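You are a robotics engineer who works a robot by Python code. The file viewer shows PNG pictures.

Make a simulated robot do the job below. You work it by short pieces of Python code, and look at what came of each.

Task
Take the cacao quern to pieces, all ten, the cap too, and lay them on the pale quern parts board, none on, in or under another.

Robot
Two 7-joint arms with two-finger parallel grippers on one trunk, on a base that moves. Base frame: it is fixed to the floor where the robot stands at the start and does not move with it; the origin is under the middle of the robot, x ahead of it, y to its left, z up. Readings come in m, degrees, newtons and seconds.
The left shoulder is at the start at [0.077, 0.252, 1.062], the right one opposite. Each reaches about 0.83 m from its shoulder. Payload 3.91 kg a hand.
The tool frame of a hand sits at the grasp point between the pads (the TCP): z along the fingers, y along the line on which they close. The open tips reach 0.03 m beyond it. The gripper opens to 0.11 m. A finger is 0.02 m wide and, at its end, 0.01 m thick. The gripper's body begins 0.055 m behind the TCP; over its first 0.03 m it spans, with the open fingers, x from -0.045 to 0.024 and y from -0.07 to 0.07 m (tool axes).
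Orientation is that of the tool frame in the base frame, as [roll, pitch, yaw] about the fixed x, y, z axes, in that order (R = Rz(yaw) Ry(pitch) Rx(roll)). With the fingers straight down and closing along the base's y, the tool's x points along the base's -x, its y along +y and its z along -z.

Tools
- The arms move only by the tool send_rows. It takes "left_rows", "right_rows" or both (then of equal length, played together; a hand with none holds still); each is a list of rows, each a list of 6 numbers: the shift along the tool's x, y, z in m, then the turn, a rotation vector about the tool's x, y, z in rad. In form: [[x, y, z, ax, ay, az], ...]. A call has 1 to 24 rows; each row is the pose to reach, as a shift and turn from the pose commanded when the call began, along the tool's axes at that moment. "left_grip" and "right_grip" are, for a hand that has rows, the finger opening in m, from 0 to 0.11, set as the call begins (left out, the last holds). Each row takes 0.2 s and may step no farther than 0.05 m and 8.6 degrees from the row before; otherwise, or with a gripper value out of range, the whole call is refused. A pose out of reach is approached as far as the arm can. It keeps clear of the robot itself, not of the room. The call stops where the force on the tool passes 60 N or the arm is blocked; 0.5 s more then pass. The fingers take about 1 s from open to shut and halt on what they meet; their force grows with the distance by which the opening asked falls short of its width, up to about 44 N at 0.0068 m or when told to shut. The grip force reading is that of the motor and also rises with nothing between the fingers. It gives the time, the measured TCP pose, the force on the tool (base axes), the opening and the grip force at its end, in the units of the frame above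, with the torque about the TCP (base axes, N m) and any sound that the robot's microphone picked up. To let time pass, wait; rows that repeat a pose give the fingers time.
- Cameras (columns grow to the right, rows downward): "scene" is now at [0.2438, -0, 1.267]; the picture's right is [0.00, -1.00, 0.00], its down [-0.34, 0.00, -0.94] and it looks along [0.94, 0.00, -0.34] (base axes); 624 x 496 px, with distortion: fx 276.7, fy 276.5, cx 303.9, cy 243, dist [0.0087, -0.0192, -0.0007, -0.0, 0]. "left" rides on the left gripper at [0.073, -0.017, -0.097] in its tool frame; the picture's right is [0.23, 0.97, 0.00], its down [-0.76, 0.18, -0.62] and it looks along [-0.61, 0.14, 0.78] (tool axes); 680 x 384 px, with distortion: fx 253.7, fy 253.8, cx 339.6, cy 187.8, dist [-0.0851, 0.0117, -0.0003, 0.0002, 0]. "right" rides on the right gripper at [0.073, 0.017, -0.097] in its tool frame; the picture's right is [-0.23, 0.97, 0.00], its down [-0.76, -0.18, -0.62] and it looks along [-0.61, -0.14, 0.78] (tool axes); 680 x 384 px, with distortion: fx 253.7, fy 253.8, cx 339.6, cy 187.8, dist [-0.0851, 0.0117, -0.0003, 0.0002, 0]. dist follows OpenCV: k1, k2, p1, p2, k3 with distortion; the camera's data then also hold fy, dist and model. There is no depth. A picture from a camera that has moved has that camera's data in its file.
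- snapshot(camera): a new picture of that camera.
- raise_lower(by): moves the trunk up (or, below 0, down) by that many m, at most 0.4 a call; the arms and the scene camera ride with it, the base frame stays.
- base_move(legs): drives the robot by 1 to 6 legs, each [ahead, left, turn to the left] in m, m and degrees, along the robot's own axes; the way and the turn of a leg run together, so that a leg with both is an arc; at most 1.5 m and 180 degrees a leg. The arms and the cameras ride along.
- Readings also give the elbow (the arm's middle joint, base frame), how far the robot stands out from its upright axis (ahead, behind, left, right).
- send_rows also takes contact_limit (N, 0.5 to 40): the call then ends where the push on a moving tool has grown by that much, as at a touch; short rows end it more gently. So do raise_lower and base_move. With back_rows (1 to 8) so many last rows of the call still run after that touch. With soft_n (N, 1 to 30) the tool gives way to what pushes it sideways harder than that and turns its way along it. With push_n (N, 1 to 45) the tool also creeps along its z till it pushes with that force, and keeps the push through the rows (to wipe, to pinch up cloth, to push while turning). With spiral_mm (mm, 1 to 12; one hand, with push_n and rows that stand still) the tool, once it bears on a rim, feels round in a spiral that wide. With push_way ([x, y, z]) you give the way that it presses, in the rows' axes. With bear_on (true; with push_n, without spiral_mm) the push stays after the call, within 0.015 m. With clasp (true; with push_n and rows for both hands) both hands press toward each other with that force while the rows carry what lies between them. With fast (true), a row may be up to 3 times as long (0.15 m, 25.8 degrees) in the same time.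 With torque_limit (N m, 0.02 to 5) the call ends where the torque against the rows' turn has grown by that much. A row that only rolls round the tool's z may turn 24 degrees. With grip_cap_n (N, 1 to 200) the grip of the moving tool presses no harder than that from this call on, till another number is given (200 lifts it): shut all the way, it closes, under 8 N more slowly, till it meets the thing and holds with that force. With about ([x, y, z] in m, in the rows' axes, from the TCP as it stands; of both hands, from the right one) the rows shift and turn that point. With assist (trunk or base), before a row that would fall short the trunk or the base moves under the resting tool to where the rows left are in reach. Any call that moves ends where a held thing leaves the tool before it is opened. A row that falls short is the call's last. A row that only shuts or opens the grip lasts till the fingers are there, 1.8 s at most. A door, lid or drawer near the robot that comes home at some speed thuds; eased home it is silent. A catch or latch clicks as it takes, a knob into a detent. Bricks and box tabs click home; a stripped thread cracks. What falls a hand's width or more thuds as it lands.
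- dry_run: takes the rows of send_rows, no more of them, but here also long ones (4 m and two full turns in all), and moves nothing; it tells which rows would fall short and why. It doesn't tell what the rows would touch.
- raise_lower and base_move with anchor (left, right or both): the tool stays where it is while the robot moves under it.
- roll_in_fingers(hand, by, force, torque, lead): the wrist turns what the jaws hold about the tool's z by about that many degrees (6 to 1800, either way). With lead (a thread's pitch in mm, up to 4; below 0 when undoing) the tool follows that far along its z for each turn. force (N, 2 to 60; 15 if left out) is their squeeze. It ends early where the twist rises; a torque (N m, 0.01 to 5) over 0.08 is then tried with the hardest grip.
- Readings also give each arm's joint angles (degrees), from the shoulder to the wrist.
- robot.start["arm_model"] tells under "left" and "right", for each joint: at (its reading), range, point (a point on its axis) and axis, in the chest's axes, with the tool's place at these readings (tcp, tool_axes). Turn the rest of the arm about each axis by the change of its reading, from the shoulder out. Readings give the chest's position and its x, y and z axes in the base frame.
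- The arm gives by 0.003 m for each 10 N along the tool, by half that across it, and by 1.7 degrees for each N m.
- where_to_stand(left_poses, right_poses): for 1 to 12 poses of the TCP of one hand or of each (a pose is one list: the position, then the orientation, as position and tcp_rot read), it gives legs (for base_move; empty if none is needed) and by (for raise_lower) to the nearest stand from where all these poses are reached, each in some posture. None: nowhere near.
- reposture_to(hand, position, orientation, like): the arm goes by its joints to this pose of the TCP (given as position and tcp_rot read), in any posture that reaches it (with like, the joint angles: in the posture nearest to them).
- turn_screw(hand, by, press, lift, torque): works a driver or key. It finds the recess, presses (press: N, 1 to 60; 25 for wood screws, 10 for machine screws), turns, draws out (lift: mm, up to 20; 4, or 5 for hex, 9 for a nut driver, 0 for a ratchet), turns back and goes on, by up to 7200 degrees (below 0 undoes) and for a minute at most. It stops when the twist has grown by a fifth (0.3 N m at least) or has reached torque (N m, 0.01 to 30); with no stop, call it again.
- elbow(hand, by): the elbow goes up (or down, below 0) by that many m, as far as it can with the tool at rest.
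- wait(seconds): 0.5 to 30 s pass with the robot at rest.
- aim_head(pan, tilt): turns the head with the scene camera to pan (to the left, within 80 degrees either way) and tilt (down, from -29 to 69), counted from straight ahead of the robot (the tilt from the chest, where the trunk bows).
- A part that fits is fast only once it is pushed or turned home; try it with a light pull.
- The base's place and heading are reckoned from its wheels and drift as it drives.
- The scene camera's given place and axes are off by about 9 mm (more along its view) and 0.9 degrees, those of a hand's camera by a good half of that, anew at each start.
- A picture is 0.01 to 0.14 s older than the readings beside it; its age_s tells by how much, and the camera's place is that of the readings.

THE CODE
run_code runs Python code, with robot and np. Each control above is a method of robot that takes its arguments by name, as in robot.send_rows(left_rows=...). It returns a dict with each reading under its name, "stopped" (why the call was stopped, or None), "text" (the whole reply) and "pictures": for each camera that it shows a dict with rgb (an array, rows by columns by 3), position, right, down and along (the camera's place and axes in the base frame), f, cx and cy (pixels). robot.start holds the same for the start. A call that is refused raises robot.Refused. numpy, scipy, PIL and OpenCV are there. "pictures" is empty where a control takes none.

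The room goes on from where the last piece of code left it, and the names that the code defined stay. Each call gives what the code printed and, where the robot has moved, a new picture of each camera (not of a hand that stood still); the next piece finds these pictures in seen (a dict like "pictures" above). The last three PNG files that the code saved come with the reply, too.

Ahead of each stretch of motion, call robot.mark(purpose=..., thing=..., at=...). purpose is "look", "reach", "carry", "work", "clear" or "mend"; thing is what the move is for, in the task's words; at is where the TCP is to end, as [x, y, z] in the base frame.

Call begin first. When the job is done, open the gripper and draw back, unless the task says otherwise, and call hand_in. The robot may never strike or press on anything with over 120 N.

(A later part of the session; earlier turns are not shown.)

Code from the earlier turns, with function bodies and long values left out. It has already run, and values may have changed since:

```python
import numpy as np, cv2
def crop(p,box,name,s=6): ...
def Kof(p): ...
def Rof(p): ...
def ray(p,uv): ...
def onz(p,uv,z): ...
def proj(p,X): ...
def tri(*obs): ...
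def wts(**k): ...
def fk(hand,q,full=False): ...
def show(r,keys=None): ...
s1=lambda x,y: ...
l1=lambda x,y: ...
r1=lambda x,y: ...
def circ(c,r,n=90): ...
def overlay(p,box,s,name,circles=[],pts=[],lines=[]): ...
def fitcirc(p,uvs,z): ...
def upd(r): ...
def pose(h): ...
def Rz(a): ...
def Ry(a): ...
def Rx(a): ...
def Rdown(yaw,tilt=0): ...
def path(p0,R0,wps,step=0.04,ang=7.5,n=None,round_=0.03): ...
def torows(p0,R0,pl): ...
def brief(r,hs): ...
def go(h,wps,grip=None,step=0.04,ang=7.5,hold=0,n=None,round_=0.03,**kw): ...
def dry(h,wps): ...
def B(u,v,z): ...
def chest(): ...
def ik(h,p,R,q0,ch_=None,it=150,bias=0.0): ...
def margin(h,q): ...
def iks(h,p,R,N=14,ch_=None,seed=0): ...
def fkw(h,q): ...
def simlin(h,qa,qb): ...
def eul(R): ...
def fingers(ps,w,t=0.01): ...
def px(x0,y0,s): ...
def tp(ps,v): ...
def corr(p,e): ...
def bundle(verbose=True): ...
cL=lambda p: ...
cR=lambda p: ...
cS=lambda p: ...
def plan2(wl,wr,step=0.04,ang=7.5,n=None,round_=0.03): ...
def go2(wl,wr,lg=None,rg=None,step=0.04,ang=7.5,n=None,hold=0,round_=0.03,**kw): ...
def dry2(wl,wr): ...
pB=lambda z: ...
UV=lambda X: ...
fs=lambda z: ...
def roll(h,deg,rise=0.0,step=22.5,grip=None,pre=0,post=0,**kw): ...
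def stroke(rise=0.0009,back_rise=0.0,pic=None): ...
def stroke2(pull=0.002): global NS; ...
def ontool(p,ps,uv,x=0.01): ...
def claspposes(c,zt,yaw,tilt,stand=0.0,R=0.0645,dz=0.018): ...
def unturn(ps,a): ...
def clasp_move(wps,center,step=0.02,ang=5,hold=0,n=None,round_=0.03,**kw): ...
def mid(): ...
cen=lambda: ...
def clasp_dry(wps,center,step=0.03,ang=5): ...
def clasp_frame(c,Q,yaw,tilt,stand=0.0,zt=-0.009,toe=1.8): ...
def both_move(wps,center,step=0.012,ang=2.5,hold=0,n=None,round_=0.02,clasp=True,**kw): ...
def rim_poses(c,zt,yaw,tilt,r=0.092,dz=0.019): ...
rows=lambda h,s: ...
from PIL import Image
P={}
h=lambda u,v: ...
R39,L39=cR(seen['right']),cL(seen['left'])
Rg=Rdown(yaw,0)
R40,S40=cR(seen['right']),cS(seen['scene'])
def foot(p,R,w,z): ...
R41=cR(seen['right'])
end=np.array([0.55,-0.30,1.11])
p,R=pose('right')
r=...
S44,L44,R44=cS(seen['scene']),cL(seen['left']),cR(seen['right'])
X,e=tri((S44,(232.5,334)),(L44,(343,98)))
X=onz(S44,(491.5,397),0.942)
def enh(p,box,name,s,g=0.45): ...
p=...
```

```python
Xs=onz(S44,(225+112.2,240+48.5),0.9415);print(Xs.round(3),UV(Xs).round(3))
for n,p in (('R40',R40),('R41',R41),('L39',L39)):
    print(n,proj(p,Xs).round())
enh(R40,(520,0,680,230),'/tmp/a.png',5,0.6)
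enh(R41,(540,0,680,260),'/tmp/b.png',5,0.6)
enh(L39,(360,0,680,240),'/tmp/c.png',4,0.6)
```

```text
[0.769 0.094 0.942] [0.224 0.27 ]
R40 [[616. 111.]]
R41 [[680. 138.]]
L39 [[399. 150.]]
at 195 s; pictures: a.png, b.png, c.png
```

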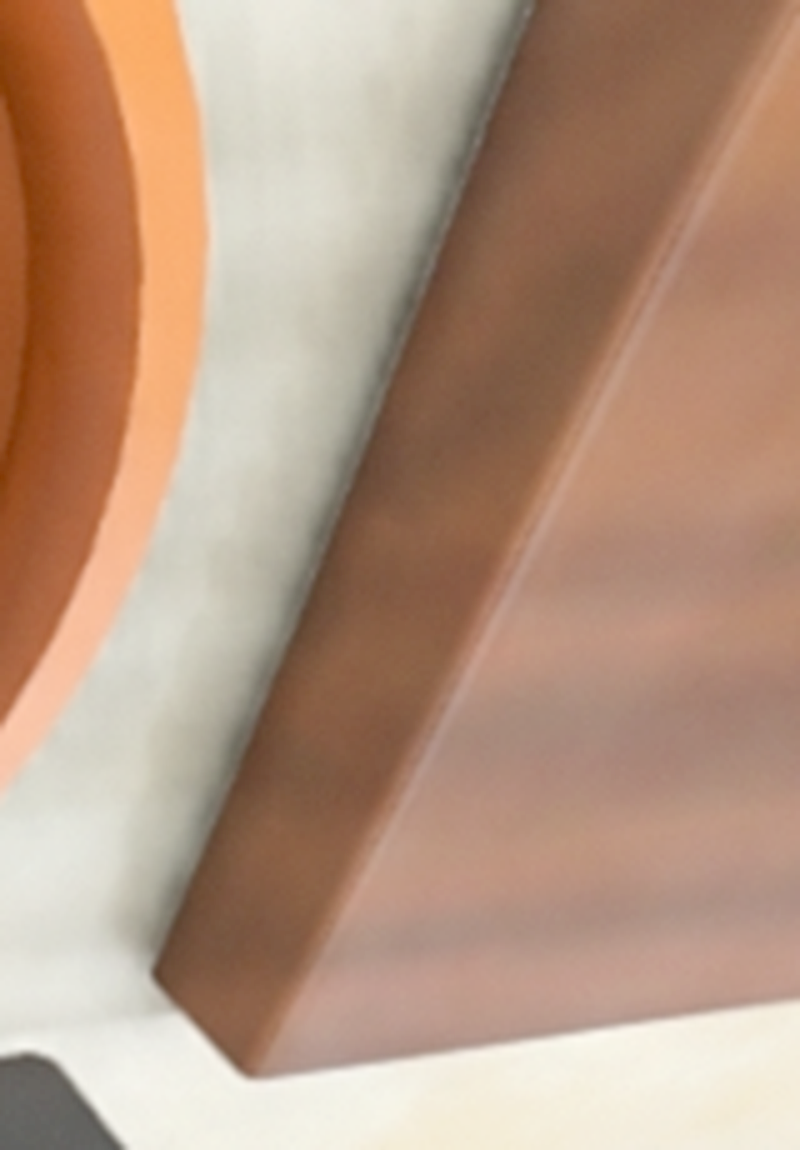

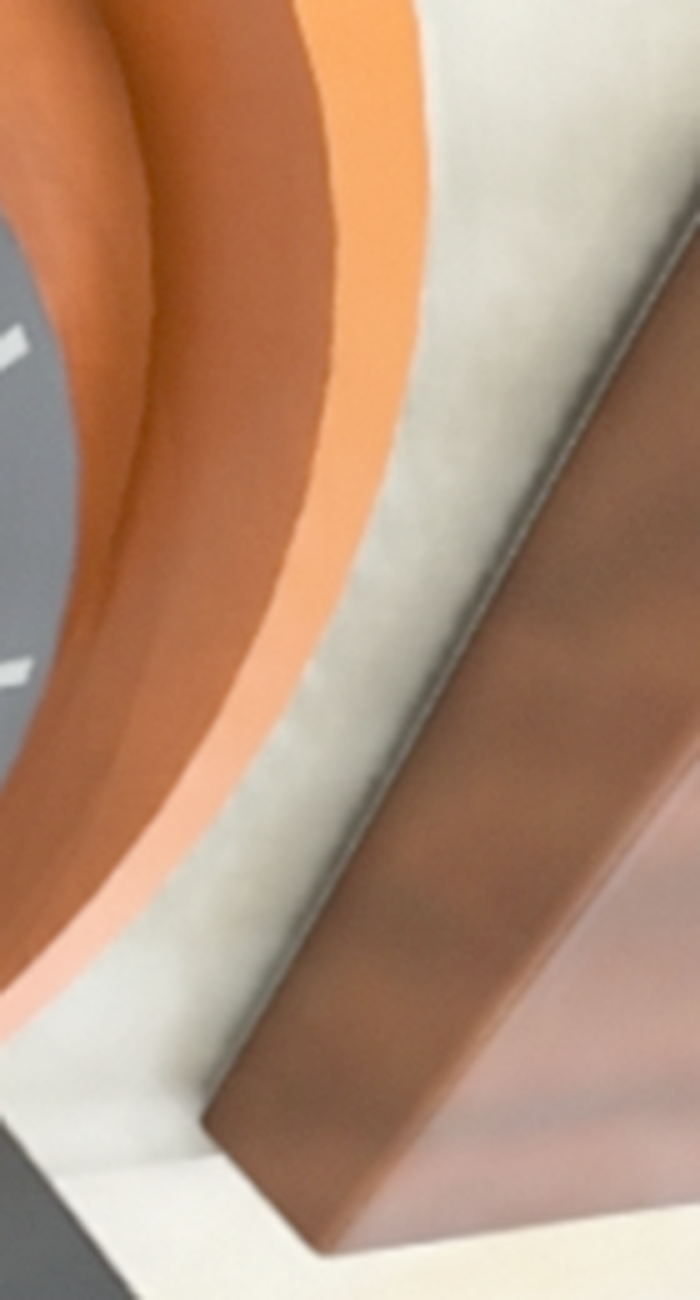

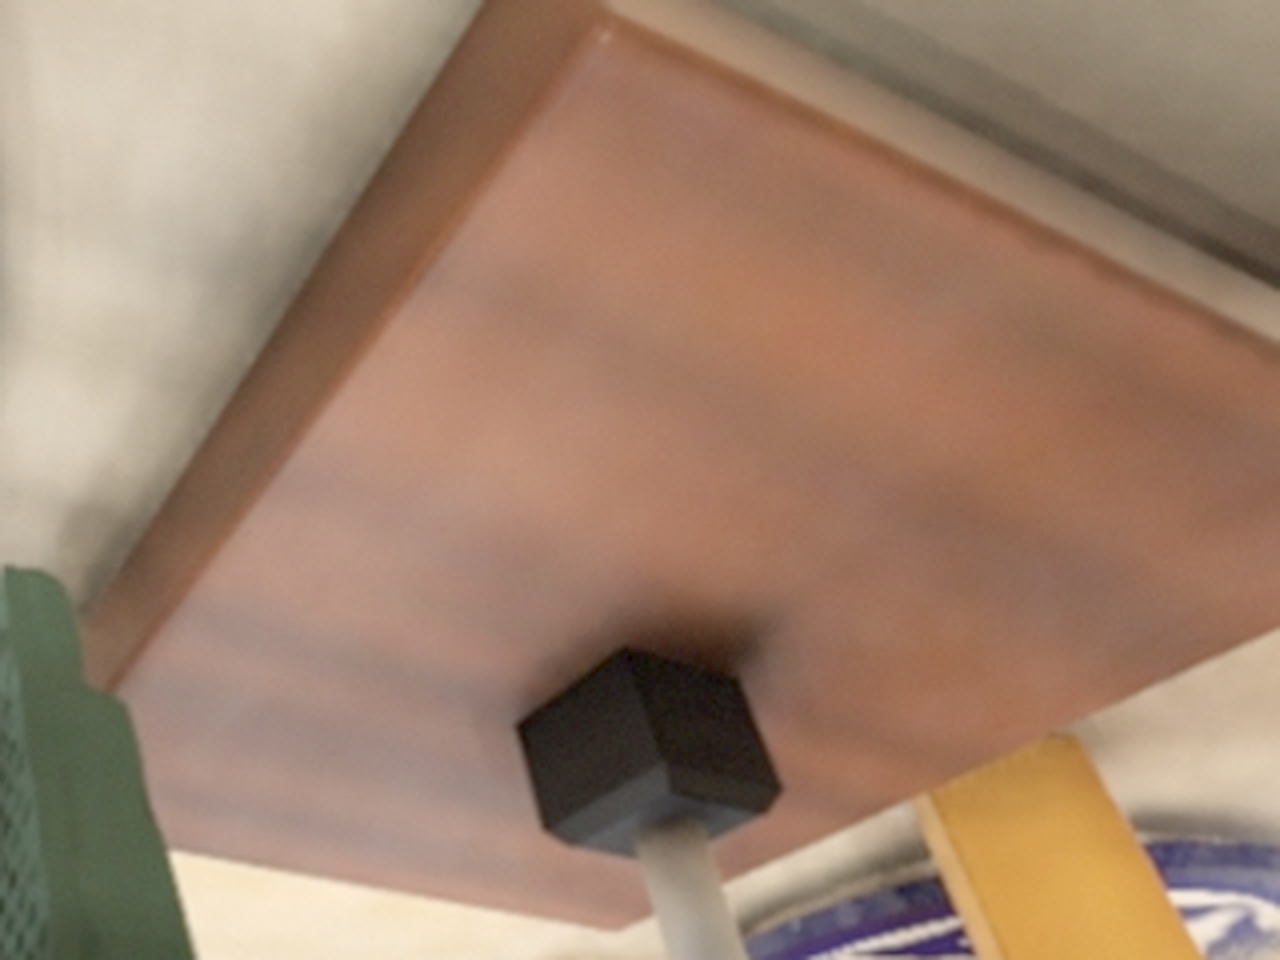

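Request:
hand_in()

```text
Handed in.
```

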